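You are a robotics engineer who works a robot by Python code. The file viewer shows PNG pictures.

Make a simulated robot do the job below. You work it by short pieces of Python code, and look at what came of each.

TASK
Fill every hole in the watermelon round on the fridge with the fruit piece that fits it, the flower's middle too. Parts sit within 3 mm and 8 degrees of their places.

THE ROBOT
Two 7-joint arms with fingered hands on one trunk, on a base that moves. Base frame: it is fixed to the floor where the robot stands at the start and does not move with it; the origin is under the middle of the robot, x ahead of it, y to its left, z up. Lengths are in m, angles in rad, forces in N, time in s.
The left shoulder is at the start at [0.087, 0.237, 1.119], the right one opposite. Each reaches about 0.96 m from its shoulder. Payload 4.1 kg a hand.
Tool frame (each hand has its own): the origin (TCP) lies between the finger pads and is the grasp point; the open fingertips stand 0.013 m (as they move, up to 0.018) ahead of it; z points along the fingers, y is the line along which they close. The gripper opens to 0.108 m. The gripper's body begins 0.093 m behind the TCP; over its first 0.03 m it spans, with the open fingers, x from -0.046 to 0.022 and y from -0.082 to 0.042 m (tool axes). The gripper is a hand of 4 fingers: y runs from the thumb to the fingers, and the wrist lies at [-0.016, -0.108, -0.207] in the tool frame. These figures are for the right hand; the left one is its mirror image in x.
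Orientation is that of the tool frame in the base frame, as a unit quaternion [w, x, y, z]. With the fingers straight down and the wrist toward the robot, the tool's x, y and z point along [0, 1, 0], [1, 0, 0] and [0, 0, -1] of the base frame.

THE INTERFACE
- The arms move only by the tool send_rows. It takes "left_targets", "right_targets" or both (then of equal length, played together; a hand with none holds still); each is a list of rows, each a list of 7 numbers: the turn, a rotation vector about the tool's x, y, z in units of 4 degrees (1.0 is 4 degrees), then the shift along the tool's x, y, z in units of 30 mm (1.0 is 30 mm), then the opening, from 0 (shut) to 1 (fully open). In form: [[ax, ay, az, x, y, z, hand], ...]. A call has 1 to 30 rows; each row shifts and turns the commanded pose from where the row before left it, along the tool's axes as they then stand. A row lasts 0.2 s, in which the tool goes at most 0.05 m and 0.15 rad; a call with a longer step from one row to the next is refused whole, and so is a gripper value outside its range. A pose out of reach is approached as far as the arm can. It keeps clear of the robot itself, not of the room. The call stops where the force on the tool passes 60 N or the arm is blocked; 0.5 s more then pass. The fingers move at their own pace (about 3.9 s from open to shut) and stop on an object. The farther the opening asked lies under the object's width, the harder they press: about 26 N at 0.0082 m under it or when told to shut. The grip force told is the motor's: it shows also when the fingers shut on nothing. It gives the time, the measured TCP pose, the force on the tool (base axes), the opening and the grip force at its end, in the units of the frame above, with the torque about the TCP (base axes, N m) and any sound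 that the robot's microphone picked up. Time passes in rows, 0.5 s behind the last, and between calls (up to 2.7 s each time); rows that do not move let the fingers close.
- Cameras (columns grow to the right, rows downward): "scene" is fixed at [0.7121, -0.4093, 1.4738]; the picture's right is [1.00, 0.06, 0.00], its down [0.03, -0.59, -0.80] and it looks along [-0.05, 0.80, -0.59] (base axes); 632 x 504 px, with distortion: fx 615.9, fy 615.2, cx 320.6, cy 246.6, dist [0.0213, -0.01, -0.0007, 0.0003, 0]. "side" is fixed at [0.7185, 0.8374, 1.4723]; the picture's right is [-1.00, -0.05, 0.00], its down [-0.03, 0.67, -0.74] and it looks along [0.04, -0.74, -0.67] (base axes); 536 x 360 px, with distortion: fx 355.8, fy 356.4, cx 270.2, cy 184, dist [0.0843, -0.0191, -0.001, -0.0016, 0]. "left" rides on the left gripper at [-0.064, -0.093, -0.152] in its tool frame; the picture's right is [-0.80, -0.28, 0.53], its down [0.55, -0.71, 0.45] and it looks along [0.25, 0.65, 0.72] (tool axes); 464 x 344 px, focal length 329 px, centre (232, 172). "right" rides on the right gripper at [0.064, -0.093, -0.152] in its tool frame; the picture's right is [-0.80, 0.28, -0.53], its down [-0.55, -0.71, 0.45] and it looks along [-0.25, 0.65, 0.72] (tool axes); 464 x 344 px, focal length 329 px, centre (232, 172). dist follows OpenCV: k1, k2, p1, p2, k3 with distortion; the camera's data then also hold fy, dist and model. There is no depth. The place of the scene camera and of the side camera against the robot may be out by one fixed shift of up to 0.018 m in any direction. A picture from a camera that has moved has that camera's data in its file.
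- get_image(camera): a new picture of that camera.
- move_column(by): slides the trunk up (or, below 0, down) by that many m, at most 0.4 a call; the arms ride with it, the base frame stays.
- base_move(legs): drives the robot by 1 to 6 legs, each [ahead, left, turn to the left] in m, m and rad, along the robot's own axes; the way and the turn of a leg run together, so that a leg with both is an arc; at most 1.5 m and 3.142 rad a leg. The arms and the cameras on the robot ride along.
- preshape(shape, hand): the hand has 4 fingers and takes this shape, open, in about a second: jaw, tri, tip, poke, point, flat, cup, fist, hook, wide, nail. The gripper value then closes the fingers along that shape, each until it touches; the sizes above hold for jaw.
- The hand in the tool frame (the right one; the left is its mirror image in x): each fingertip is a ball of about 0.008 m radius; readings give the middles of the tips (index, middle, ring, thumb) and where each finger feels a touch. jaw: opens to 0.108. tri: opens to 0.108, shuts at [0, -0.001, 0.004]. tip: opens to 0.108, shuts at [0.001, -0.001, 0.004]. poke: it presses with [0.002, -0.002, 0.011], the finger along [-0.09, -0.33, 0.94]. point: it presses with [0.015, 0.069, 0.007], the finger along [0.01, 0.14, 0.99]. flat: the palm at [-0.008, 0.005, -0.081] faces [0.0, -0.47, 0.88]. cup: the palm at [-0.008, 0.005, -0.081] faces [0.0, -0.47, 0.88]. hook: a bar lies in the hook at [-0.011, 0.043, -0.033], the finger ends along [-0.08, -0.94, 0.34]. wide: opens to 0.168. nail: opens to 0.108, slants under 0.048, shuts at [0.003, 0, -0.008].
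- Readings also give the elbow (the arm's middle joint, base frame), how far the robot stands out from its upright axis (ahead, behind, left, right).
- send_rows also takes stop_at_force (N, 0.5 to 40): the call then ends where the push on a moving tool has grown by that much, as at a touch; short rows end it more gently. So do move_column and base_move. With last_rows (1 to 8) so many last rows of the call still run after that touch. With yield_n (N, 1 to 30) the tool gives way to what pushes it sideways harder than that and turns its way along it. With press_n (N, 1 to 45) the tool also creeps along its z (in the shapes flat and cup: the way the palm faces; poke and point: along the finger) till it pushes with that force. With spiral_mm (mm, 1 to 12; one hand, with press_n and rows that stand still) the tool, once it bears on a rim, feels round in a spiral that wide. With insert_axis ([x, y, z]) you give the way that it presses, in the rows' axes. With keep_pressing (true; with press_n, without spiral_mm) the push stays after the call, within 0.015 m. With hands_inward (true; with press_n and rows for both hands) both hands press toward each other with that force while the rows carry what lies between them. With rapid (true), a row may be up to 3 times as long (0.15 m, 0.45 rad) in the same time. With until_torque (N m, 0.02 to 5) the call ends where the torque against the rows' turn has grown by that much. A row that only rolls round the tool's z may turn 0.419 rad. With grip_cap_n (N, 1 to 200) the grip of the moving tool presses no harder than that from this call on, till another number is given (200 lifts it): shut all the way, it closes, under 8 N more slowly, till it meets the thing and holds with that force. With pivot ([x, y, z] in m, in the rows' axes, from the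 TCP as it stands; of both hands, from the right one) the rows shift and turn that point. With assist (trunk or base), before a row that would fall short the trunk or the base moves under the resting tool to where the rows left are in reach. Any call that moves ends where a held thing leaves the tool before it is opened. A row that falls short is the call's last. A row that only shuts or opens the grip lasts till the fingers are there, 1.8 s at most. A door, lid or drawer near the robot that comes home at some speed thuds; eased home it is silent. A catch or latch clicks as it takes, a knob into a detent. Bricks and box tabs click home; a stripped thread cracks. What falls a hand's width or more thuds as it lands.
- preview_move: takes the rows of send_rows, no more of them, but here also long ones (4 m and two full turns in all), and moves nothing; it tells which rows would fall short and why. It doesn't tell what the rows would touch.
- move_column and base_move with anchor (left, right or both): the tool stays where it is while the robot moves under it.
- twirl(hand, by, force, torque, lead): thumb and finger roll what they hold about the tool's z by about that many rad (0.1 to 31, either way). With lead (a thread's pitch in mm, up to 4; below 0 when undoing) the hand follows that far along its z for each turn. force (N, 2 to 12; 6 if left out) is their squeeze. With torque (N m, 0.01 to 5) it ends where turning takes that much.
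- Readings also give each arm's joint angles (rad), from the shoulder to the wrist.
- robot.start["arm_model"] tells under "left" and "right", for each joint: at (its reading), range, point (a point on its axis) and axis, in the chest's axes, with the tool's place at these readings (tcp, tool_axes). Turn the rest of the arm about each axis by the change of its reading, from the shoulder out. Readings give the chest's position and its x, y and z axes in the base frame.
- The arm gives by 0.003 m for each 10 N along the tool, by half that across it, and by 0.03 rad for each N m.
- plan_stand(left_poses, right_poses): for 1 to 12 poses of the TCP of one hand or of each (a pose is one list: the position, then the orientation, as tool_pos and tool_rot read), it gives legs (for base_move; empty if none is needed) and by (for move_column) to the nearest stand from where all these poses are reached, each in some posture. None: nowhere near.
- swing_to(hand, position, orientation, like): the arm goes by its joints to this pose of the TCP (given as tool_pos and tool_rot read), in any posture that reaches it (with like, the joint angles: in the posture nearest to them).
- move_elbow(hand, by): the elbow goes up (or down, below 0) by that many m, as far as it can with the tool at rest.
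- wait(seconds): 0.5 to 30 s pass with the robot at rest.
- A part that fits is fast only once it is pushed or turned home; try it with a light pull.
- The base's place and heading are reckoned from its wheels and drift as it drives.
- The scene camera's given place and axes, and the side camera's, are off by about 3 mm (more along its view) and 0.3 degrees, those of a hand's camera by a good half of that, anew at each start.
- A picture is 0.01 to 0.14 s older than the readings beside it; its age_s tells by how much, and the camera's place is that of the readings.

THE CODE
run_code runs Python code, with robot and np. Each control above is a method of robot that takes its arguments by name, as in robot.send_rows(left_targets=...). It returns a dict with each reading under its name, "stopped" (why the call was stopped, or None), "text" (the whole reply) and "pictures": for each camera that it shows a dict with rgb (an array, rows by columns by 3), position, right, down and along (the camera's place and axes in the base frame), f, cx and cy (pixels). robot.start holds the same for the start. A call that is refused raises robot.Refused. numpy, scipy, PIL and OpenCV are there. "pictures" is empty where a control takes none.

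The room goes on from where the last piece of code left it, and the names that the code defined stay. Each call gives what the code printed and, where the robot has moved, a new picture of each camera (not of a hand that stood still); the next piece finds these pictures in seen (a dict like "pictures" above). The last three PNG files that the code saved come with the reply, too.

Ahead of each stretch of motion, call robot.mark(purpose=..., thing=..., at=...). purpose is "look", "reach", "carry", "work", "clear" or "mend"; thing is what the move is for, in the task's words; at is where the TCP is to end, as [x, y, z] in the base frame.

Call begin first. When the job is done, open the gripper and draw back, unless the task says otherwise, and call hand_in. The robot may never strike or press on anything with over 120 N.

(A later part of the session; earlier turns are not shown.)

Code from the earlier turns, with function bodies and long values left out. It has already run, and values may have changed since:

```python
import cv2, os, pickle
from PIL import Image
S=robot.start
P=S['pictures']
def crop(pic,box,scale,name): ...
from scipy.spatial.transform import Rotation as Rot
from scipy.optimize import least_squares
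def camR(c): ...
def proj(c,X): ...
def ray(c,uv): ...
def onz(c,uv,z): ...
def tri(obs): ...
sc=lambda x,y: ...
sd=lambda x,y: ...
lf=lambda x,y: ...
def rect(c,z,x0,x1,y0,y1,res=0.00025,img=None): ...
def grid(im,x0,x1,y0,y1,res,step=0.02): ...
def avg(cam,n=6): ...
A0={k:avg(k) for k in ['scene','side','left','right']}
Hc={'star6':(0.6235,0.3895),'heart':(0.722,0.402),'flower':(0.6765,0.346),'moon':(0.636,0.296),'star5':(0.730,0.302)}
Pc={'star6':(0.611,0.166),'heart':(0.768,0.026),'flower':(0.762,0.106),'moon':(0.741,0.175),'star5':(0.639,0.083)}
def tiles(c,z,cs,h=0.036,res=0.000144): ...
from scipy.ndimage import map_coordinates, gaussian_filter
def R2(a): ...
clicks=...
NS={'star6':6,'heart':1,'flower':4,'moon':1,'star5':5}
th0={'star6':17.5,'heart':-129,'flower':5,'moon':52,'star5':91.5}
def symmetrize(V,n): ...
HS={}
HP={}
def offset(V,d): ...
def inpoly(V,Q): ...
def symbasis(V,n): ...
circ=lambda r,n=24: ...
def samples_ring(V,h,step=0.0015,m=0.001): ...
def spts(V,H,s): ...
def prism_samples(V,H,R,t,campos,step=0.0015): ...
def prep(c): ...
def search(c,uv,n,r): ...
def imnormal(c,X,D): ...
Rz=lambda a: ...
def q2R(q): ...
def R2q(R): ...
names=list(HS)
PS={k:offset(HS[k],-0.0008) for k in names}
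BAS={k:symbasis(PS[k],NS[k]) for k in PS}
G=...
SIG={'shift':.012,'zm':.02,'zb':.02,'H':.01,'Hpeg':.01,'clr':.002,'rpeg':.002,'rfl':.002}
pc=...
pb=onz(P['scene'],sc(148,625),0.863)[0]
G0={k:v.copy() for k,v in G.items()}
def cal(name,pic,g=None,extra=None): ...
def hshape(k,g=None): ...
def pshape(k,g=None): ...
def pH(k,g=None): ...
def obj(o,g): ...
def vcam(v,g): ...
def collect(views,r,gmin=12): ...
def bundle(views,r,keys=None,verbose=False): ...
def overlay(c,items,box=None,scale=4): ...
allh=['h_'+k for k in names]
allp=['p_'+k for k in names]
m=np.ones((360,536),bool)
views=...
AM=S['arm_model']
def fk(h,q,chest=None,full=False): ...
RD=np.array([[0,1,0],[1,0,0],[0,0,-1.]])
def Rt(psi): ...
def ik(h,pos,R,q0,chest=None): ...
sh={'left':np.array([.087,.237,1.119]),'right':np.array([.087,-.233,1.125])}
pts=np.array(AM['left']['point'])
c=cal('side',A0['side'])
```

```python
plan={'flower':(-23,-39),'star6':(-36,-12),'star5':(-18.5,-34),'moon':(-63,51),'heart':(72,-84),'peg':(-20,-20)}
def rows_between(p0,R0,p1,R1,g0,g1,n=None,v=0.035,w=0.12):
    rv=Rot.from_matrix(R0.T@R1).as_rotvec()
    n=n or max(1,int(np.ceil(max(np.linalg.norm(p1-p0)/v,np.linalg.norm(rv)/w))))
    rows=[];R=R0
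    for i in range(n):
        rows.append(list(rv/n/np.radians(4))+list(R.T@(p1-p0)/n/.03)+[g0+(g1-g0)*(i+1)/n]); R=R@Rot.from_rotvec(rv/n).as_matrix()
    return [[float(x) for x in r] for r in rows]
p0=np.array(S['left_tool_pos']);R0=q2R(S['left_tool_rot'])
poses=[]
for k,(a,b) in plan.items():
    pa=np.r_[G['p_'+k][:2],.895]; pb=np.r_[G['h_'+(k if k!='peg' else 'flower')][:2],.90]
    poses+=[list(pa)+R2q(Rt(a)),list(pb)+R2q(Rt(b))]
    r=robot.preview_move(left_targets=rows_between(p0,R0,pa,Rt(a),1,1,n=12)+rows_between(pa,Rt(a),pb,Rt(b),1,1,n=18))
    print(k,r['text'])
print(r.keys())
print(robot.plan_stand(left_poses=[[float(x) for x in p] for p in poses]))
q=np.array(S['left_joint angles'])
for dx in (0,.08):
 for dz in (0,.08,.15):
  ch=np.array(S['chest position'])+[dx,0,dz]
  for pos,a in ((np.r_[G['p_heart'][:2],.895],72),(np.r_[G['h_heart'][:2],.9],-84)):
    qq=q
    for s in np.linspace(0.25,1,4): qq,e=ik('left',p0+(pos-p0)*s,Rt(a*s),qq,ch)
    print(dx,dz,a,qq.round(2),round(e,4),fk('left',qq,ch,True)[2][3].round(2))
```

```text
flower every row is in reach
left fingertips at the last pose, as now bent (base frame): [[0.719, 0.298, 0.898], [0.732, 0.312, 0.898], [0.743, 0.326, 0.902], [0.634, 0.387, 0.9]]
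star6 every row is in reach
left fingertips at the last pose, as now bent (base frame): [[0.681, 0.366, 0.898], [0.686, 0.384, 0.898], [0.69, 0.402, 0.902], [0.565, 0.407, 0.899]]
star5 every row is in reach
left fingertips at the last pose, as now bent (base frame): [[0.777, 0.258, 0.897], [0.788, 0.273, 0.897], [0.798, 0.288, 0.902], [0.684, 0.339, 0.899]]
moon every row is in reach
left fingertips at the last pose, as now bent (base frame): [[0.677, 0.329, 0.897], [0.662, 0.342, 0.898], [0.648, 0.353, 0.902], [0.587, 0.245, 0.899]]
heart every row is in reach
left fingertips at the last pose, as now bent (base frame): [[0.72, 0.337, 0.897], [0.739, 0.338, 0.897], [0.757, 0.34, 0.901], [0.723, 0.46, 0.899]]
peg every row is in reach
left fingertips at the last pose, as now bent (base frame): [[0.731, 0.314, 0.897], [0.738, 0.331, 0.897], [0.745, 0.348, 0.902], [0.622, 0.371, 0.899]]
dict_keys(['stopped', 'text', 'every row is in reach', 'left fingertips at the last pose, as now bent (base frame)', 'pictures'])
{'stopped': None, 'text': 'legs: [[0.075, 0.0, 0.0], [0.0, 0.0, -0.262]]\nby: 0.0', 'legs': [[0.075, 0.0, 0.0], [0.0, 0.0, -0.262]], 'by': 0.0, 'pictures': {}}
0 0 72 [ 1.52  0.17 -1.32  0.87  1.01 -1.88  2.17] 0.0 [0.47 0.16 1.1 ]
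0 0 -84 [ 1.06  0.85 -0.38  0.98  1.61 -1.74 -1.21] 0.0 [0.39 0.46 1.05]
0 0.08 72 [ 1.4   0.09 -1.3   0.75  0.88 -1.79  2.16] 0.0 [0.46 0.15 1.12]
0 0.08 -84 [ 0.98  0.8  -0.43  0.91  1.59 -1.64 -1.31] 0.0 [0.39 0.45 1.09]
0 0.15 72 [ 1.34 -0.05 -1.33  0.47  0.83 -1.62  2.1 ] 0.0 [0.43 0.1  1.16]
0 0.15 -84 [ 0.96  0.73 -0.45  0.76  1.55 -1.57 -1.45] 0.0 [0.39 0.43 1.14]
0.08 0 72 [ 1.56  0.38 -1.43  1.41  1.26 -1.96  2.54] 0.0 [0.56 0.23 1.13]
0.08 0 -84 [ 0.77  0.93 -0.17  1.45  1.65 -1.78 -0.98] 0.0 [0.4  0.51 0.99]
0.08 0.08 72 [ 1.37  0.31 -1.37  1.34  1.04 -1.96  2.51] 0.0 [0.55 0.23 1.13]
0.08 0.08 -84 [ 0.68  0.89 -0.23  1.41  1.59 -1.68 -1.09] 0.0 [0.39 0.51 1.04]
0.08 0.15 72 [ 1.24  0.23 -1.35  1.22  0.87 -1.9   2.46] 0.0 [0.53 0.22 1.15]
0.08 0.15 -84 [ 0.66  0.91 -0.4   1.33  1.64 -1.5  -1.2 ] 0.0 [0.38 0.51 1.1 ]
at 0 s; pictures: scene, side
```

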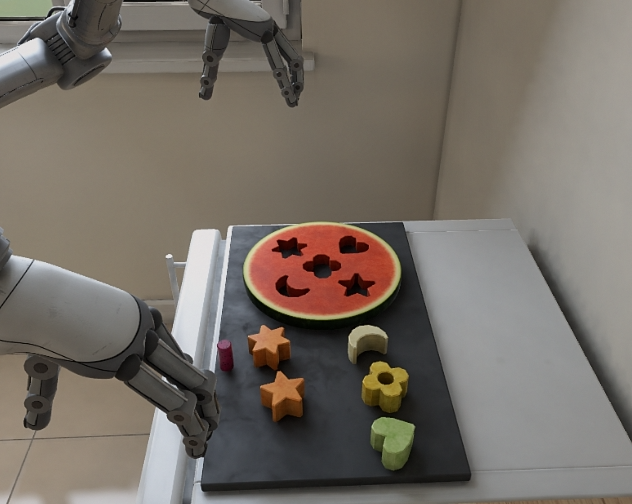

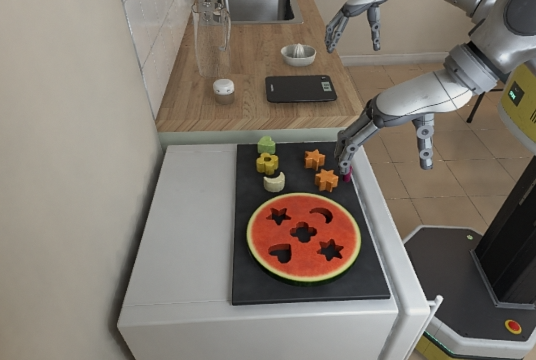

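```python
LOG=[]; last={'r':S}
CMD={'p':np.array(S['left_tool_pos']),'R':q2R(S['left_tool_rot']),'g':1.0}
def yaw(R): return np.degrees(np.arctan2(R[1,1],R[0,1]))
def show(r,full=False):
    LOG.append(r); last['r']=r
    if full: print(r['text']); 
    p=np.array(r['left_tool_pos']);R=q2R(r['left_tool_rot'])
    print('t',r['t'],'stopped',r['stopped'],'pos',p,'yaw %.1f'%yaw(R),'err mm',((p-CMD['p'])*1000).round(1),'deg',np.degrees(Rot.from_matrix(R@CMD['R'].T).as_rotvec()).round(2))
    print('  F',r['left_force'],'M',r['left_moment'],'w',r['left_grip_width'],'gf',r['left_grip_force'],'tips',r['left_fingertips'],{k:v for k,v in r.items() if k not in S and k not in('pictures',)})
def path_rows(wps,v=0.03,w=0.11,ease=True):
    # wps: list of (pos,yaw or R,opening); corners rounded, eased at both ends
    P_=[CMD['p']]+[np.array(x[0],float) for x in wps]; Rs=[CMD['R']]+[Rt(x[1]) if np.isscalar(x[1]) else x[1] for x in wps]; gs=[CMD['g']]+[x[2] for x in wps]
    L=np.cumsum([0]+[max(np.linalg.norm(P_[i+1]-P_[i])/v,Rot.from_matrix(Rs[i].T@Rs[i+1]).magnitude()/w,1e-3) for i in range(len(wps))])
    from scipy.spatial.transform import Slerp
    sl=Slerp(L,Rot.from_matrix(np.array(Rs))); n=int(np.ceil(L[-1]+(1.5 if ease and L[-1]>1.5 else 0)))
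    ww=np.ones(n)
    if ease and n>=4: ww[0]=ww[-1]=.45; ww[1]=ww[-2]=.8
    s=np.minimum(np.cumsum(ww)/ww.sum()*L[-1],L[-1])
    ps=np.stack([np.interp(s,L,[p[i] for p in P_]) for i in range(3)],1)
    if len(wps)>1 and n>3:
        a=np.vstack([P_[0],ps]); ps[:-1]=.2*a[:-2]+.6*a[1:-1]+.2*a[2:]
    rows=[];p=CMD['p'];R=CMD['R']
    for pi,Ri,gi in zip(ps,sl(s).as_matrix(),np.interp(s,L,gs)):
        rows.append([float(x) for x in np.r_[Rot.from_matrix(R.T@Ri).as_rotvec()/np.radians(4),R.T@(pi-p)/.03,gi]]); p,R=pi,Ri
    return rows,(p,R,gs[-1])
def go(wps,v=0.03,w=0.11,tail=(),full=False,ease=True,**kw):
    rows,(p,R,g)=path_rows(wps,v,w,ease)
    for t in tail: rows.append([0,0,0,0,0,0,float(t)]); g=t
    r=robot.send_rows(left_targets=rows,**kw); CMD.update(p=p,R=R,g=g); show(r,full); return r
tgt=np.r_[G['p_flower'][:2],0.94]
robot.mark(purpose='reach',thing='flower piece',at=[float(tgt[0]),float(tgt[1]),0.895])
show(robot.preshape(shape='tip',hand='left'),True)
r=go([(tgt,-23,0.55)],full=True)
```

```text
t: 0.9
left_tool_pos: [0.5718, 0.4067, 1.1326]
left_tool_rot: [-0.001, 0.706, 0.708, -0.002]
left_force: [0.0, -0.6, -0.2]
left_moment: [-0.03, 0.0, 0.01]
left_grip_width: 0.104
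left_grip_force: 0.1
left_shape: tip
left_fingertips: [[-0.0013, 0.0597, 0.0038], [0.0103, -0.0036, -0.0463], [0.0279, -0.0082, -0.0578], [0.0077, -0.0612, 0.0015]]
left_joint angles: [0.869, 1.389, -0.169, 2.098, 1.384, -1.714, 0.791]
left_elbow: [0.2478, 0.5878, 1.1283]
right_tool_pos: [0.551, -0.111, 1.0991]
right_tool_rot: [0.0, 0.708, 0.707, -0.001]
right_force: [0.3, 0.3, 0.5]
right_moment: [0.01, 0.03, 0.02]
right_grip_width: 0.1078
right_grip_force: 0.1
right_shape: jaw
right_fingertips: [[0.0086, 0.0607, 0.0039], [-0.0098, 0.0619, 0.0039], [-0.0278, 0.0616, 0.0], [-0.0072, -0.0606, 0.0016]]
right_joint angles: [1.576, 1.004, -0.873, 1.943, -1.841, 1.737, -1.936]
right_elbow: [0.4005, -0.4441, 1.2203]
trunk travel left (down, up): [-0.618, 0.322]
robot x, y, heading: [-0.0006, 0.0003, 0.001]
stands out: [0.642, 0.289, 0.668, 0.519]
chest position: [0.0039, 0.0024, 1.111]
chest axes: [[1.0, 0.0, -0.0038], [0.0, 1.0, -0.001], [0.0038, 0.001, 1.0]]
t 0.9 stopped None pos [0.5718 0.4067 1.1326] yaw 0.2 err mm [ 0.3  0.  -0.2] deg [0.08 0.08 0.16]
  F [0.0, -0.6, -0.2] M [-0.03, 0.0, 0.01] w 0.104 gf 0.1 tips [[-0.0013, 0.0597, 0.0038], [0.0103, -0.0036, -0.0463], [0.0279, -0.0082, -0.0578], [0.0077, -0.0612, 0.0015]] {}
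t: 5.2
left_tool_pos: [0.7676, 0.1137, 0.9406]
left_tool_rot: [-0.001, 0.833, 0.553, 0.004]
left_force: [0.2, -0.5, 0.1]
left_moment: [-0.02, 0.0, -0.03]
left_grip_width: 0.0604
left_grip_force: 0.0
left_shape: tip
left_fingertips: [[0.0002, 0.0372, 0.0042], [0.0097, -0.0041, -0.0501], [0.0272, -0.0069, -0.0596], [0.0047, -0.037, 0.0032]]
left_joint angles: [1.124, 0.649, -0.763, 1.613, 0.901, -1.384, 0.586]
left_elbow: [0.4322, 0.3798, 1.0257]
right_tool_pos: [0.551, -0.1113, 1.0985]
right_tool_rot: [0.0, 0.708, 0.707, -0.001]
right_force: [0.0, -0.7, 0.2]
right_moment: [0.01, -0.02, 0.04]
right_grip_width: 0.1078
right_grip_force: 0.2
right_shape: jaw
right_fingertips: [[0.0086, 0.0607, 0.0039], [-0.0098, 0.0619, 0.0039], [-0.0278, 0.0616, 0.0], [-0.0072, -0.0606, 0.0016]]
right_joint angles: [1.576, 1.004, -0.871, 1.946, -1.841, 1.738, -1.934]
right_elbow: [0.4005, -0.4441, 1.2203]
left joints allow a turn about the tool's z of: [1.396, -2.269]
trunk travel left (down, up): [-0.618, 0.322]
robot x, y, heading: [-0.0006, 0.0003, 0.001]
stands out: [0.822, 0.289, 0.464, 0.521]
chest position: [0.0054, 0.0001, 1.1118]
chest axes: [[1.0, 0.0, -0.0047], [0.0, 1.0, 0.0002], [0.0047, -0.0002, 1.0]]
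t 5.2 stopped None pos [0.7676 0.1137 0.9406] yaw -22.8 err mm [-0.1 -0.3  0.6] deg [ 0.35 -0.32  0.16]
  F [0.2, -0.5, 0.1] M [-0.02, 0.0, -0.03] w 0.0604 gf 0.0 tips [[0.0002, 0.0372, 0.0042], [0.0097, -0.0041, -0.0501], [0.0272, -0.0069, -0.0596], [0.0047, -0.037, 0.0032]] {"left joints allow a turn about the tool's z of": [1.396, -2.269]}
at 5 s; pictures: scene, left, side
```

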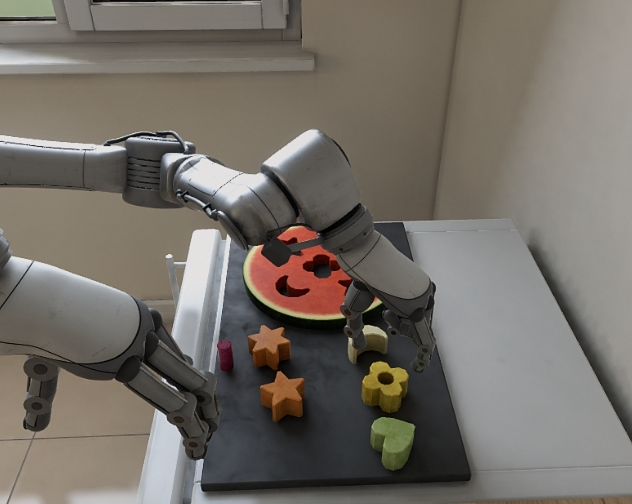

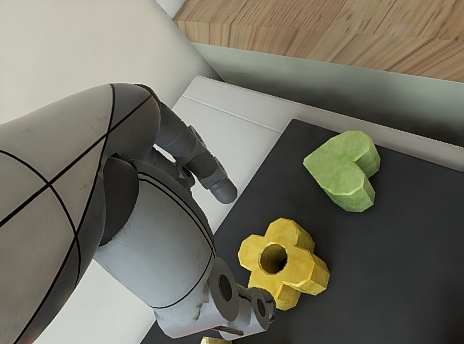

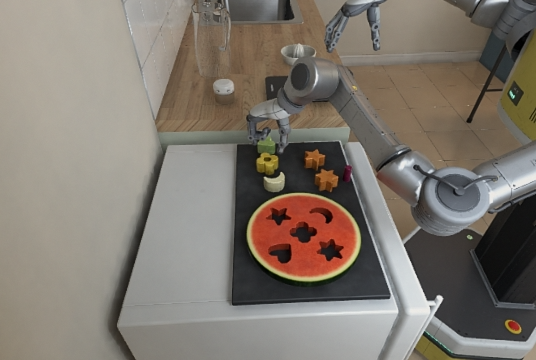

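```python
def polymask(shape,polys):
    m=np.ones(shape[:2],np.uint8)
    for p in polys: cv2.fillPoly(m,[np.array(p,np.int32)],0)
    return m>0
def addview(id,cam,pic,objs,polys=()):
    v=dict(id=id,cam=cam,pic=pic,objs=objs,mask=polymask(pic['rgb'].shape,polys)); views[:]=[x for x in views if x['id']!=id]+[v]
    if cam in('left','right'): G['v_'+id]=np.zeros(6);G0['v_'+id]=np.zeros(6);SIG['v_'+id]=np.r_[[.0005]*3,[.0015]*3]
    return v
A1={k:avg(k,4) for k in ['scene','side','left']}
v=addview('l1','left',A1['left'],['p_flower','p_heart','c_f'],[[(0,100),(160,80),(245,190),(222,250),(245,283),(268,284),(280,305),(280,344),(0,344)]])
im0=overlay(vcam(v,G),[obj(o,G)+(o[0],) for o in v['objs']],box=(190,110,400,344),scale=3)
v2=addview('sd1','side',A1['side'],['p_peg'])
for r in (4,3,2,1.5,1.2): bundle(views,r)
bundle(views,1.2,verbose=True)
Image.fromarray(np.hstack([im0,overlay(vcam(v,G),[obj(o,G)+(o[0],) for o in v['objs']],box=(190,110,400,344),scale=3)])).save('a.png')
def toolpose(r=None):
    r=r or last['r']; return np.array(r['left_tool_pos']),q2R(r['left_tool_rot'])
def drawtips(im,c,box,scale,r=None):
    r=r or last['r']; p,R=toolpose(r)
    for i in (0,1,3):
        X=p+R@np.array(r['left_fingertips'][i]); u=(proj(c,X)[0]-box[:2]+.5)*scale; rad=c['f']*.008/((X-c['position'])@c['along'])*scale
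        cv2.circle(im,(int(u[0]),int(u[1])),int(rad),(255,0,255),1)
    return im
c=cal('scene',A1['scene']); box=np.array([320,270,460,420]); i1=drawtips(overlay(c,[obj('p_flower',G)+('p',)],box,5),c,box,5)
c=vcam(v,G); box=np.array([150,94,350,344]); i2=drawtips(overlay(c,[obj('p_flower',G)+('p',)],box,3),c,box,3)
Image.fromarray(np.hstack([i1,i2])).save('b.png')
Image.fromarray(np.hstack([overlay(cal('scene',A1['scene']),[obj('p_peg',G)+('p',)],(205,330,245,380),12),overlay(cal('side',A1['side']),[obj('p_peg',G)+('p',)],(332,160,362,190),20)])).save('c.png')
```

```text
sc0/h_star6:0.10 sc0/h_heart:0.10 sc0/h_flower:0.08 sc0/h_moon:0.09 sc0/h_star5:0.10 sc0/p_star6:0.25 sc0/p_heart:0.13 sc0/p_flower:0.13 sc0/p_moon:0.12 sc0/p_star5:0.15 sc0/p_peg:0.18 sc0/c_f:0.10 sd0/h_star6:0.09 sd0/h_heart:0.10 sd0/h_flower:0.09 sd0/h_moon:0.12 sd0/h_star5:0.10 sd0/p_star6:0.14 sd0/p_heart:0.13 sd0/p_flower:0.13 sd0/p_moon:0.12 sd0/p_star5:0.13 sd0/p_peg:0.31 sd0/c_f:0.17 l0/h_star6:0.12 l0/h_heart:0.10 l0/h_flower:0.12 l0/h_moon:0.11 l0/h_star5:0.12 l0/p_moon:0.12 l0/p_flower:0.15 r0/p_heart:0.11 r0/p_flower:0.09 r0/p_star5:0.13 r0/c_f:0.11 l1/p_flower:0.11 l1/p_heart:0.10 l1/c_f:0.13 sd1/p_peg:0.22
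shift [0.0038 0.0067 0.0006] +- [0.002  0.0023 0.0023]
zm [0.8846] +- [0.0015]
zb [0.8665] +- [0.0015]
H [0.0296] +- [0.0001]
Hpeg [0.0402] +- [0.0004]
clr [0.0004] +- [0.0001]
rpeg [0.0084] +- [0.0001]
rfl [0.0098] +- [0.0001]
cam_scene [ 0.0005 -0.0004  0.0048  0.0015 -0.0024  0.0005] +- [0.0017 0.0018 0.0024 0.0011 0.0012 0.0012]
cam_side [ 0.0004 -0.001   0.0021  0.      0.0018  0.0007] +- [0.0017 0.0018 0.0023 0.0015 0.0013 0.0014]
cam_left [ 0.0003  0.0003 -0.0012  0.0002 -0.0023  0.0008] +- [0.001  0.0009 0.0014 0.0015 0.0015 0.0013]
cam_right [ 0.0003  0.0003 -0.      0.0018 -0.0004  0.0012] +- [0.001  0.0009 0.0014 0.0016 0.0016 0.0015]
b_scene [-0.2204] +- [0.0328]
b_side [-0.0603] +- [0.0262]
b_left [-0.2377] +- [0.0436]
b_right [0.0161] +- [0.0483]
h_star6 [0.6238 0.3878 0.3106] +- [0.0012 0.0012 0.0037]
h_heart [ 0.7232  0.3991 -2.2506] +- [0.0013 0.0012 0.0078]
h_flower [0.6779 0.3437 0.1024] +- [0.0013 0.0011 0.005 ]
h_moon [0.6318 0.2874 0.8861] +- [0.0012 0.0011 0.0083]
h_star5 [0.7319 0.2996 1.6007] +- [0.0013 0.0011 0.0039]
p_star6 [ 0.6174  0.1715 -0.105 ] +- [0.0012 0.001  0.0049]
p_heart [0.775  0.0337 0.4743] +- [0.0013 0.001  0.0033]
p_flower [0.7681 0.1128 0.3851] +- [0.0013 0.001  0.0025]
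p_moon [ 0.7427  0.1886 -1.1045] +- [0.0013 0.001  0.0078]
p_star5 [0.6452 0.0906 1.8753] +- [0.0012 0.001  0.0034]
p_peg [ 0.5643  0.1486 -0.    ] +- [0.0011 0.001  0.001 ]
v_l0 [ 0.0002 -0.0002  0.0002 -0.0005 -0.0008  0.0007] +- [0.0005 0.0005 0.0004 0.0012 0.0012 0.0011]
v_r0 [ 0.0001  0.0001 -0.      0.001  -0.0002  0.0007] +- [0.0005 0.0005 0.0005 0.0013 0.0014 0.0013]
v_l1 [-0.0002  0.0003 -0.0002  0.0006 -0.0004 -0.0003] +- [0.0004 0.0004 0.0004 0.0013 0.0013 0.0012]
at 5 s; pictures: a.png, b.png, c.png
```

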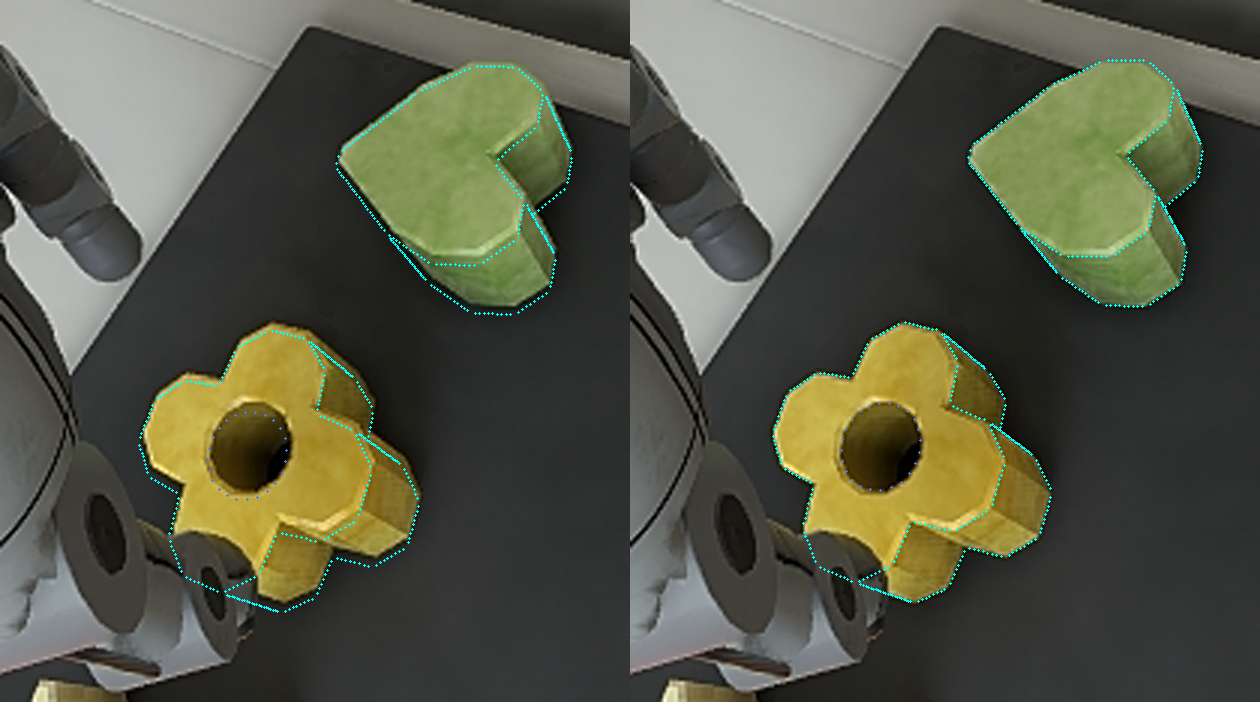

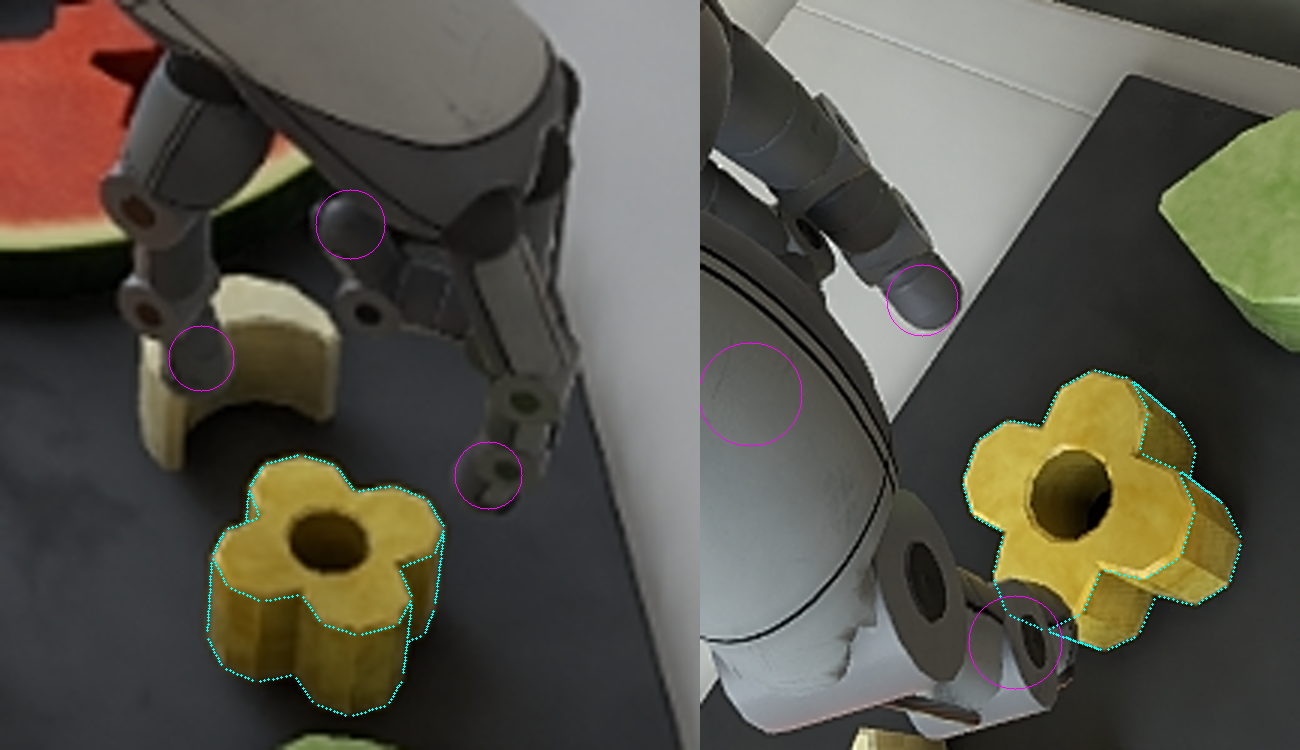

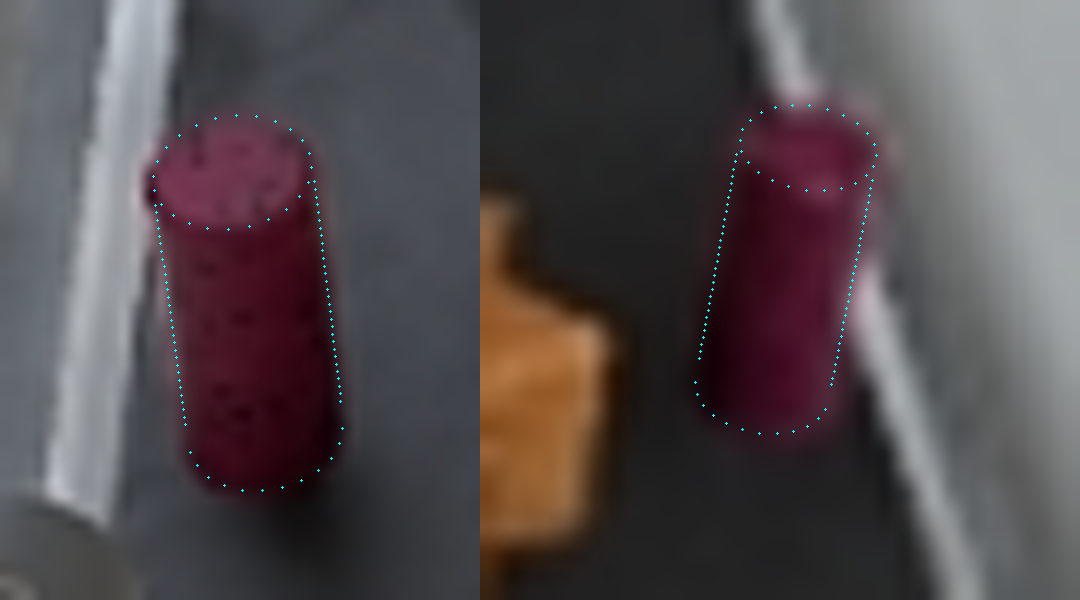

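```python
def tipxy(half):  # tool x of index and thumb tips at a half distance between the tip middles
    return np.interp(half,[.009,.037,.06],[-.0005,.0002,-.0013]),np.interp(half,[.009,.037,.061],[-.001,.0047,.0077])
def sdist(V,q):
    a=V;b=np.roll(V,-1,0);t=np.clip(((q-a)*(b-a)).sum(1)/((b-a)**2).sum(1),0,1); d=np.linalg.norm(a+(b-a)*t[:,None]-q,axis=1).min()
    return -d if inpoly(V,np.array(q)) else d
def ball_on(V,p0,ang,r=0.008):
    d=np.array([np.cos(np.radians(ang)),np.sin(np.radians(ang))])
    for s in np.arange(.06,0,-.0001):
        if sdist(V,p0+d*s)<r: return p0+d*s
def grasp_pose(k,thumb,index,depth=0.0065):
    x,y,a=G['p_'+k]; T=R2(a)@thumb+[x,y]; I=R2(a)@index+[x,y]; half=np.linalg.norm(I-T)/2; xi,xt=tipxy(half)
    psi=np.degrees(np.arctan2(*(I-T)[::-1])+np.arctan2(xt-xi,2*half))
    pos=np.r_[(T+I)/2,G['zb'][0]+pH(k)-depth]-Rt(psi)@[(xi+xt)/2,0,0.0037]
    return pos,psi,half
V=offset(hshape('flower'),-.0008); z2=np.zeros(2)
pos,psi,half=grasp_pose('flower',ball_on(V,z2,135),ball_on(V,z2,-45)); print(pos,psi,half)
robot.mark(purpose='reach',thing='flower piece',at=pos.tolist())
r=go([(pos+[0,0,.02],psi,0.52),(pos,psi,0.5)],v=0.015,tail=[0.5,0,0],grip_cap_n=8,full=True)
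```

```text
[0.76762302 0.11151205 0.8932281 ] -19.994990142039168 0.027799999999999075
t: 8.4
left_tool_pos: [0.7674, 0.1135, 0.8941]
left_tool_rot: [-0.002, 0.819, 0.574, 0.001]
left_force: [-1.1, -0.2, -0.3]
left_mean force: [0.06, -0.03, -0.09]
left_moment: [0.0, 0.02, -0.02]
left_grip_width: 0.0374
left_grip_force: 3.8
left_shape: tip
left_fingertips: [[-0.0006, 0.0247, 0.0045], [0.0089, -0.0034, -0.0589], [0.0273, -0.007, -0.0676], [0.0016, -0.0275, 0.0034]]
left_touch: [[-0.0011, 0.0194, 0.0045], -, -, [0.002, -0.0214, 0.0024]]
left_joint angles: [1.059, 0.62, -0.796, 1.6, 0.81, -1.344, 0.642]
left_elbow: [0.4203, 0.3772, 0.9974]
right_tool_pos: [0.551, -0.1111, 1.0985]
right_tool_rot: [0.0, 0.708, 0.707, -0.001]
right_force: [0.0, 0.4, -0.2]
right_mean force: [0.12, 0.0, 0.12]
right_moment: [0.0, 0.02, 0.06]
right_grip_width: 0.1078
right_grip_force: 0.1
right_shape: jaw
right_fingertips: [[0.0086, 0.0607, 0.0039], [-0.0098, 0.0619, 0.0039], [-0.0278, 0.0616, 0.0], [-0.0072, -0.0606, 0.0016]]
right_joint angles: [1.576, 1.004, -0.871, 1.946, -1.841, 1.738, -1.934]
right_elbow: [0.4005, -0.4441, 1.2203]
left joints allow a turn about the tool's z of: [1.571, -2.094]
trunk travel left (down, up): [-0.618, 0.322]
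robot x, y, heading: [-0.0006, 0.0003, 0.001]
stands out: [0.819, 0.289, 0.46, 0.52]
chest position: [0.0054, 0.0001, 1.1118]
chest axes: [[1.0, 0.0, -0.0048], [0.0, 1.0, 0.0001], [0.0048, -0.0001, 1.0]]
t 8.4 stopped None pos [0.7674 0.1135 0.8941] yaw -20.0 err mm [-0.2  2.   0.9] deg [0.25 0.04 0.04]
  F [-1.1, -0.2, -0.3] M [0.0, 0.02, -0.02] w 0.0374 gf 3.8 tips [[-0.0006, 0.0247, 0.0045], [0.0089, -0.0034, -0.0589], [0.0273, -0.007, -0.0676], [0.0016, -0.0275, 0.0034]] {'left_mean force': [0.06, -0.03, -0.09], 'left_touch': [[-0.0011, 0.0194, 0.0045], None, None, [0.002, -0.0214, 0.0024]], 'right_mean force': [0.12, 0.0, 0.12], "left joints allow a turn about the tool's z of": [1.571, -2.094]}
at 8 s; pictures: scene, left, side
```

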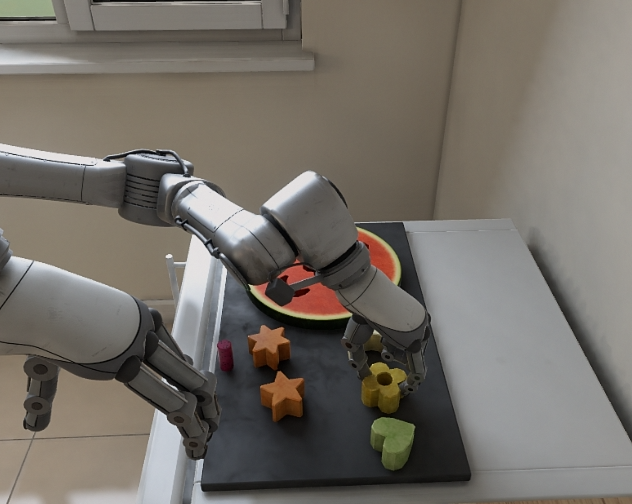

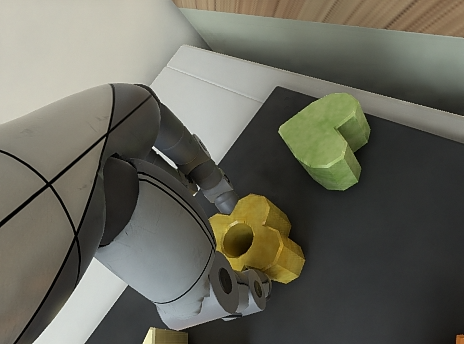

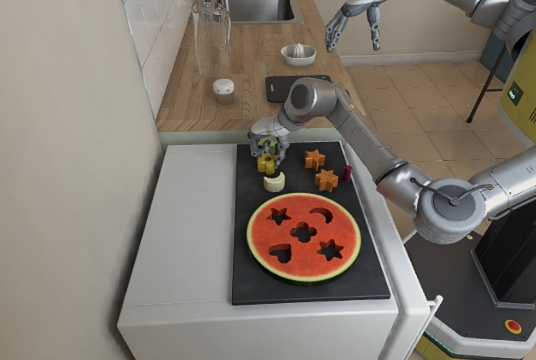

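```python
def satmask(pic,thr=0.22,vmin=0):
    hsv=cv2.cvtColor(pic['rgb'],cv2.COLOR_RGB2HSV); return (hsv[...,1]>thr*255)&(hsv[...,2]>vmin)
def fit6(k,cams,R,t,rs=(4,3,2,1.5,1.2,1.2),sig=(.004,.004,.004,.06,.06,.1),gmin=12):
    # cams: list of (name,calibrated camera,mask); R,t: pose of the top face's middle
    V=pshape(k);H=pH(k);sig=np.array(sig);x=np.zeros(6);R0,t0=R,t
    pose=lambda x:(Rot.from_rotvec(x[3:]*sig[3:]).as_matrix()@R0,t0+x[:3]*sig[:3])
    for r in rs:
        R,t=pose(x);obs=[]
        for nm,c,m in cams:
            s=prism_samples(V,H,R,t,c['position']);p,d=spts(V,H,s);wt=np.where(s[:,5]==0,.6,1.)
            if k=='flower':
                Vc=circ(G['rfl'][0]);p2,d2=spts(Vc,H,np.array(samples_ring(Vc,1),float));p=np.vstack([p,p2]);d=np.vstack([d,d2]);wt=np.r_[wt,np.ones(len(p2))]
            uv,n=imnormal(c,p@R.T+t,d@R.T);q,gm,ok=search(c,uv,n,r if nm=='left' else max(1.2,r*.7));ok&=gm>gmin
            ix=lambda a,mm:mm[np.clip(a[:,1].round().astype(int),0,mm.shape[0]-1),np.clip(a[:,0].round().astype(int),0,mm.shape[1]-1)]
            if m is not None: ok&=ix(uv,m)
            gg=prep(c).mean(2);sg=np.sign(map_coordinates(gg,(q-n)[:,::-1].T,order=1)-map_coordinates(gg,(q+n)[:,::-1].T,order=1))
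            obs.append((c,p[ok],q[ok],n[ok],wt[ok]*np.minimum(gm[ok]/35,1),(sg*np.minimum(gm/70,1))[ok]*G['b_'+nm][0]))
        def raw(x):
            R,t=pose(x);return [((q-proj(c,p@R.T+t))*n).sum(1)-b for c,p,q,n,w,b in obs]
        r0=np.concatenate(raw(x));J=np.stack([(np.concatenate(raw(x+1e-4*e))-r0)/1e-4 for e in np.eye(6)],1);w0=np.concatenate([o[4] for o in obs]);dx=np.zeros(6)
        for it in range(10):
            w=w0**2/(1+((r0+J@dx)/(.25*r))**2)/.6**2;A=J.T@(J*w[:,None])+np.eye(6);dx=-np.linalg.solve(A,J.T@(w*r0)+x)
        x=x+dx
    R,t=pose(x)
    print('fit',k,[c[0] for c in cams],'top',t.round(4),'bottom',(t-R[:,2]*H).round(4),'yaw %.1f'%np.degrees(np.arctan2(R[1,0],R[0,0])),'lean',np.degrees(R[:2,2]).round(1),'res',[(len(e),round(float(np.median(abs(e))),2)) for e in raw(x)],'sd',(np.sqrt(np.diag(np.linalg.inv(A)))*sig*[1e3,1e3,1e3,57,57,57]).round(1))
    return R,t
def panel(cams,items,name,size=640,centre=None,half=0.06):
    ims=[]
    for nm,c,m in cams:
        X=items[0][3]-[0,0,.015] if centre is None else centre; u=proj(c,X)[0]; h=int(c['f']*half/((X-c['position'])@c['along'])); Hh,Ww=c['rgb'].shape[:2]; h=min(h,Hh//2)
        x0=int(np.clip(u[0]-h,0,Ww-2*h));y0=int(np.clip(u[1]-h,0,Hh-2*h));box=(x0,y0,x0+2*h,y0+2*h);s=size/(2*h)
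        im=overlay(c,items,box,s)
        if m is not None:
            mm=cv2.resize(m[y0:y0+2*h,x0:x0+2*h].astype(np.uint8),im.shape[1::-1],interpolation=cv2.INTER_NEAREST)
            cv2.drawContours(im,cv2.findContours(1-mm,cv2.RETR_LIST,cv2.CHAIN_APPROX_SIMPLE)[0],-1,(255,0,255),1)
        st=20 if h>45 else 10
        for a in range((x0//st+1)*st,x0+2*h,st): cv2.putText(im,'|%d'%a,(int((a-x0+.5)*s)-2,10),0,.35,(255,255,255),1)
        for a in range((y0//st+1)*st,y0+2*h,st): cv2.putText(im,'-%d'%a,(0,int((a-y0+.5)*s)+3),0,.35,(255,255,255),1)
        ims.append(cv2.resize(im,(size,size)))
    Image.fromarray(np.hstack(ims)).save(name)
def snap(n=3): return {k:avg(k,n) for k in ['scene','side','left']}
def mkcams(A,polys={}): return [(k,cal(k,A[k]),polymask(A[k]['rgb'].shape,polys.get(k,()))) for k in ('left','scene','side')]
A2=snap()
handpoly=[[(0,100),(160,80),(240,195),(233,217),(214,217),(219,248),(240,267),(264,267),(277,285),(270,320),(160,344),(0,344)]]
cams=mkcams(A2,{'left':handpoly})
V,H,R,t=obj('p_flower',G); R,t=fit6('flower',cams[:1],R,t)
fit6('heart',cams[:1],*obj('p_heart',G)[2:]); print(obj('p_heart',G)[3])
panel(cams,[(V,H,R,t,'p')],'a.png')
p,Rr=toolpose(); print('in tool',Rr.T@(t-p))
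print(robot.get_image(camera='left')['text'])
```

```text
fit flower ['left'] top [0.7688 0.1124 0.8924] bottom [0.7683 0.1123 0.8628] yaw 22.3 lean [0.9 0.1] res [(118, 0.15)] sd [0.3 0.1 0.5 0.3 0.4 0.3]
fit heart ['left'] top [0.7744 0.0344 0.8961] bottom [0.7745 0.0344 0.8665] yaw 27.2 lean [-0.1 -0.1] res [(176, 0.11)] sd [0.2 0.1 0.3 0.2 0.3 0.2]
[0.77496759 0.03370036 0.8960281 ]
in tool [-0.0005965   0.00174211  0.00173604]
taken
at 8 s; pictures: a.png
```

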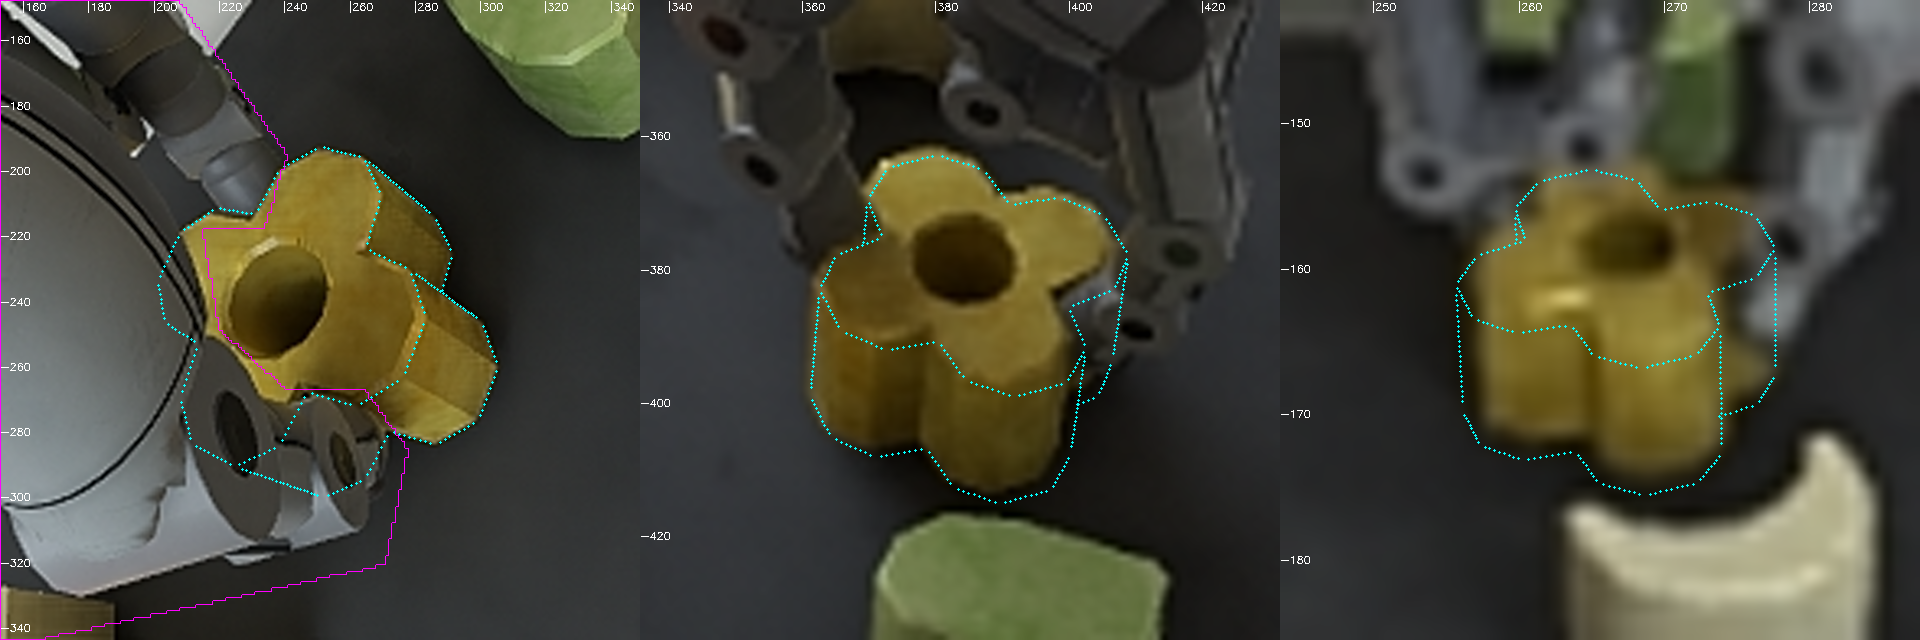

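```python
G['bev']=np.array([.0007]);G0['bev']=G['bev'].copy();SIG['bev']=.0003
for k in names: G['dc_'+k]=np.zeros(1);G0['dc_'+k]=np.zeros(1);SIG['dc_'+k]=.0003
def pshape(k,g=None):
    g=g or G; return circ(g['rpeg'][0],24) if k=='peg' else offset(hshape(k,g),-g['clr'][0]-g['dc_'+k][0])
_ps0=prism_samples if '_ps0' not in globals() else _ps0
_sp0=spts if '_sp0' not in globals() else _sp0
BEV=[0.0008]
def prism_samples(V,H,R,t,campos,step=0.0015):
    s=_ps0(V,H,R,t,campos,step); p,d=_sp0(V,H,s); v=R.T@(campos-t)-p; a=np.abs(v[:,0]*d[:,1]-v[:,1]*d[:,0]); steep=v[:,2]>a
    ins=np.where(steep,0.,1.); dz=np.where(steep,1.,0.)*np.where(s[:,3]>.5,-1,1)
    f=s[:,5]==0; ins[f]=.5; dz[f]=-.5; f=s[:,4]!=0; ins[f]=0; dz[f]=0
    return np.c_[s,ins,dz]
def spts(V,H,s):
    p,d=_sp0(V,H,s)
    if s.shape[1]==8: p=p+BEV[0]*np.c_[-d[:,1]*s[:,6],d[:,0]*s[:,6],s[:,7]]
    return p,d
del G['bev']
def handmask(c,r=None,grow=1.):
    r=r or last['r'];p,R=toolpose(r);T=np.array(r['left_fingertips']);caps=[]
    def chain(pts,rads):
        for i in range(len(pts)-1):
            for s in np.linspace(0,1,8): caps.append((np.array(pts[i])*(1-s)+np.array(pts[i+1])*s,rads[i]*(1-s)+rads[i+1]*s))
    for i,x in enumerate((-.011,.009,.028)):
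        if T[i][2]>-.02: chain([T[i],T[i]+[0,.006,-.012],T[i]+[-.002,.011,-.028],[x,.022,-.075]],[.009,.012,.013,.014])
        else: chain([T[i],[x,.018,-.04],[x,.035,-.04],[x,.022,-.075]],[.009,.012,.013,.014])
    chain([T[3],T[3]+[-.002,-.005,-.02],T[3]+[-.004,-.011,-.045],[-.005,-.04,-.095]],[.009,.012,.015,.02])
    chain([[.01,.01,-.09],[.016,-.108,-.207]],[.04,.05])
    m=np.ones(c['rgb'].shape[:2],np.uint8)
    for X,rad in caps:
        X=p+R@X;u=proj(c,X)[0];cv2.circle(m,(int(u[0]*16),int(u[1]*16)),int(16*(c['f']*rad/((X-c['position'])@c['along'])+grow)),0,-1,shift=4)
    return m>0
def mkcams(A,polys={}):
    o=[]
    for k in ('left','scene','side'):
        c=cal(k,A[k]);m=polymask(A[k]['rgb'].shape,polys.get(k,()))
        if k!='left': m&=handmask(c)
        o.append((k,c,m))
    return o
handpoly=[[(0,100),(160,80),(205,205),(214,222),(219,246),(240,266),(264,267),(277,285),(270,320),(160,344),(0,344)]]
addview('l2','left',A2['left'],['p_heart'])
for r in (2,1.5,1.2): bundle(views,r)
bundle(views,1.2,verbose=True)
cams=mkcams(A2,{'left':handpoly})
V,H,R,t=obj('p_flower',G); fit6('flower',cams[:1],R,t); fit6('flower',cams[1:],R,t); R,t=fit6('flower',cams,R,t)
panel(cams,[(V,H,R,t,'p')],'a.png')
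p,Rr=toolpose(); print('in tool',Rr.T@(t-p))
```

```text
sc0/h_star6:0.08 sc0/h_heart:0.11 sc0/h_flower:0.09 sc0/h_moon:0.10 sc0/h_star5:0.09 sc0/p_star6:0.23 sc0/p_heart:0.16 sc0/p_flower:0.15 sc0/p_moon:0.12 sc0/p_star5:0.18 sc0/p_peg:0.20 sc0/c_f:0.15 sd0/h_star6:0.09 sd0/h_heart:0.10 sd0/h_flower:0.10 sd0/h_moon:0.10 sd0/h_star5:0.07 sd0/p_star6:0.19 sd0/p_heart:0.16 sd0/p_flower:0.16 sd0/p_moon:0.14 sd0/p_star5:0.13 sd0/p_peg:0.29 sd0/c_f:0.09 l0/h_star6:0.10 l0/h_heart:0.09 l0/h_flower:0.12 l0/h_moon:0.10 l0/h_star5:0.11 l0/p_moon:0.18 l0/p_flower:0.21 r0/p_heart:0.13 r0/p_flower:0.15 r0/p_star5:0.13 r0/c_f:0.21 l1/p_flower:0.17 l1/p_heart:0.15 l1/c_f:0.24 sd1/p_peg:0.18 l2/p_heart:0.16
shift [ 0.0026  0.0067 -0.0001] +- [0.0019 0.0023 0.0023]
zm [0.8846] +- [0.0015]
zb [0.866] +- [0.0015]
H [0.0304] +- [0.0001]
Hpeg [0.0409] +- [0.0004]
clr [0.0004] +- [0.0002]
rpeg [0.0085] +- [0.0001]
rfl [0.0098] +- [0.0001]
cam_scene [ 0.0005 -0.0006  0.0061  0.0014 -0.0027  0.0006] +- [0.0017 0.0018 0.0024 0.0012 0.0012 0.0012]
cam_side [ 0.0004 -0.0013  0.0032 -0.0003  0.0019  0.0002] +- [0.0017 0.0018 0.0023 0.0015 0.0013 0.0014]
cam_left [ 0.0004 -0.     -0.0012  0.0026 -0.004   0.0008] +- [0.0009 0.0009 0.0014 0.0015 0.0014 0.0012]
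cam_right [ 0.0001  0.0003 -0.0001  0.0025  0.0003  0.0014] +- [0.001  0.0009 0.0014 0.0016 0.0016 0.0015]
b_scene [-0.171] +- [0.0324]
b_side [-0.0241] +- [0.0265]
b_left [-0.1926] +- [0.0435]
b_right [0.0812] +- [0.0502]
h_star6 [0.623  0.3875 0.31  ] +- [0.0012 0.0011 0.0036]
h_heart [ 0.7222  0.3988 -2.2512] +- [0.0013 0.0012 0.0077]
h_flower [0.6769 0.3434 0.1024] +- [0.0013 0.0011 0.0051]
h_moon [0.631  0.2872 0.8848] +- [0.0012 0.0011 0.0084]
h_star5 [0.7308 0.2994 1.6006] +- [0.0013 0.0011 0.0039]
p_star6 [ 0.6165  0.1719 -0.1076] +- [0.0012 0.001  0.0047]
p_heart [0.7737 0.0339 0.4718] +- [0.0013 0.001  0.0029]
p_flower [0.7669 0.1129 0.3843] +- [0.0013 0.001  0.0027]
p_moon [ 0.7416  0.1885 -1.1034] +- [0.0013 0.001  0.0079]
p_star5 [0.6443 0.0908 1.8743] +- [0.0012 0.0009 0.0035]
p_peg [ 0.5635  0.1486 -0.    ] +- [0.0011 0.001  0.001 ]
v_l0 [ 0.0002 -0.0002  0.0002 -0.0007 -0.0004  0.0006] +- [0.0005 0.0004 0.0004 0.0012 0.0012 0.0011]
v_r0 [ 0.      0.     -0.      0.0014  0.0002  0.0008] +- [0.0005 0.0005 0.0005 0.0013 0.0014 0.0013]
v_l1 [-0.0002  0.0005 -0.0004  0.0019 -0.0012 -0.0003] +- [0.0004 0.0004 0.0004 0.0013 0.0013 0.0012]
dc_star6 [0.0002] +- [0.0002]
dc_heart [-0.0001] +- [0.0001]
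dc_flower [-0.0001] +- [0.0001]
dc_moon [-0.0001] +- [0.0001]
dc_star5 [0.] +- [0.0002]
v_l2 [ 0.0001 -0.0002  0.0001  0.0003 -0.0007  0.0002] +- [0.0004 0.0004 0.0004 0.0013 0.0013 0.0014]
fit flower ['left'] top [0.768  0.1122 0.8929] bottom [0.7678 0.112  0.8625] yaw 22.4 lean [0.5 0.2] res [(136, 0.22)] sd [0.3 0.1 0.4 0.3 0.4 0.3]
fit flower ['scene', 'side'] top [0.7652 0.1114 0.8967] bottom [0.7651 0.112  0.8663] yaw 21.8 lean [ 0.2 -1. ] res [(130, 0.21), (118, 0.25)] sd [0.2 0.2 0.2 0.6 0.6 0.6]
fit flower ['left', 'scene', 'side'] top [0.7654 0.1118 0.8965] bottom [0.765  0.1122 0.8661] yaw 22.7 lean [ 0.9 -0.8] res [(127, 0.26), (132, 0.29), (121, 0.29)] sd [0.1 0.1 0.1 0.3 0.4 0.2]
in tool [-0.00226829 -0.00128354 -0.0023848 ]
at 8 s; pictures: a.png
```

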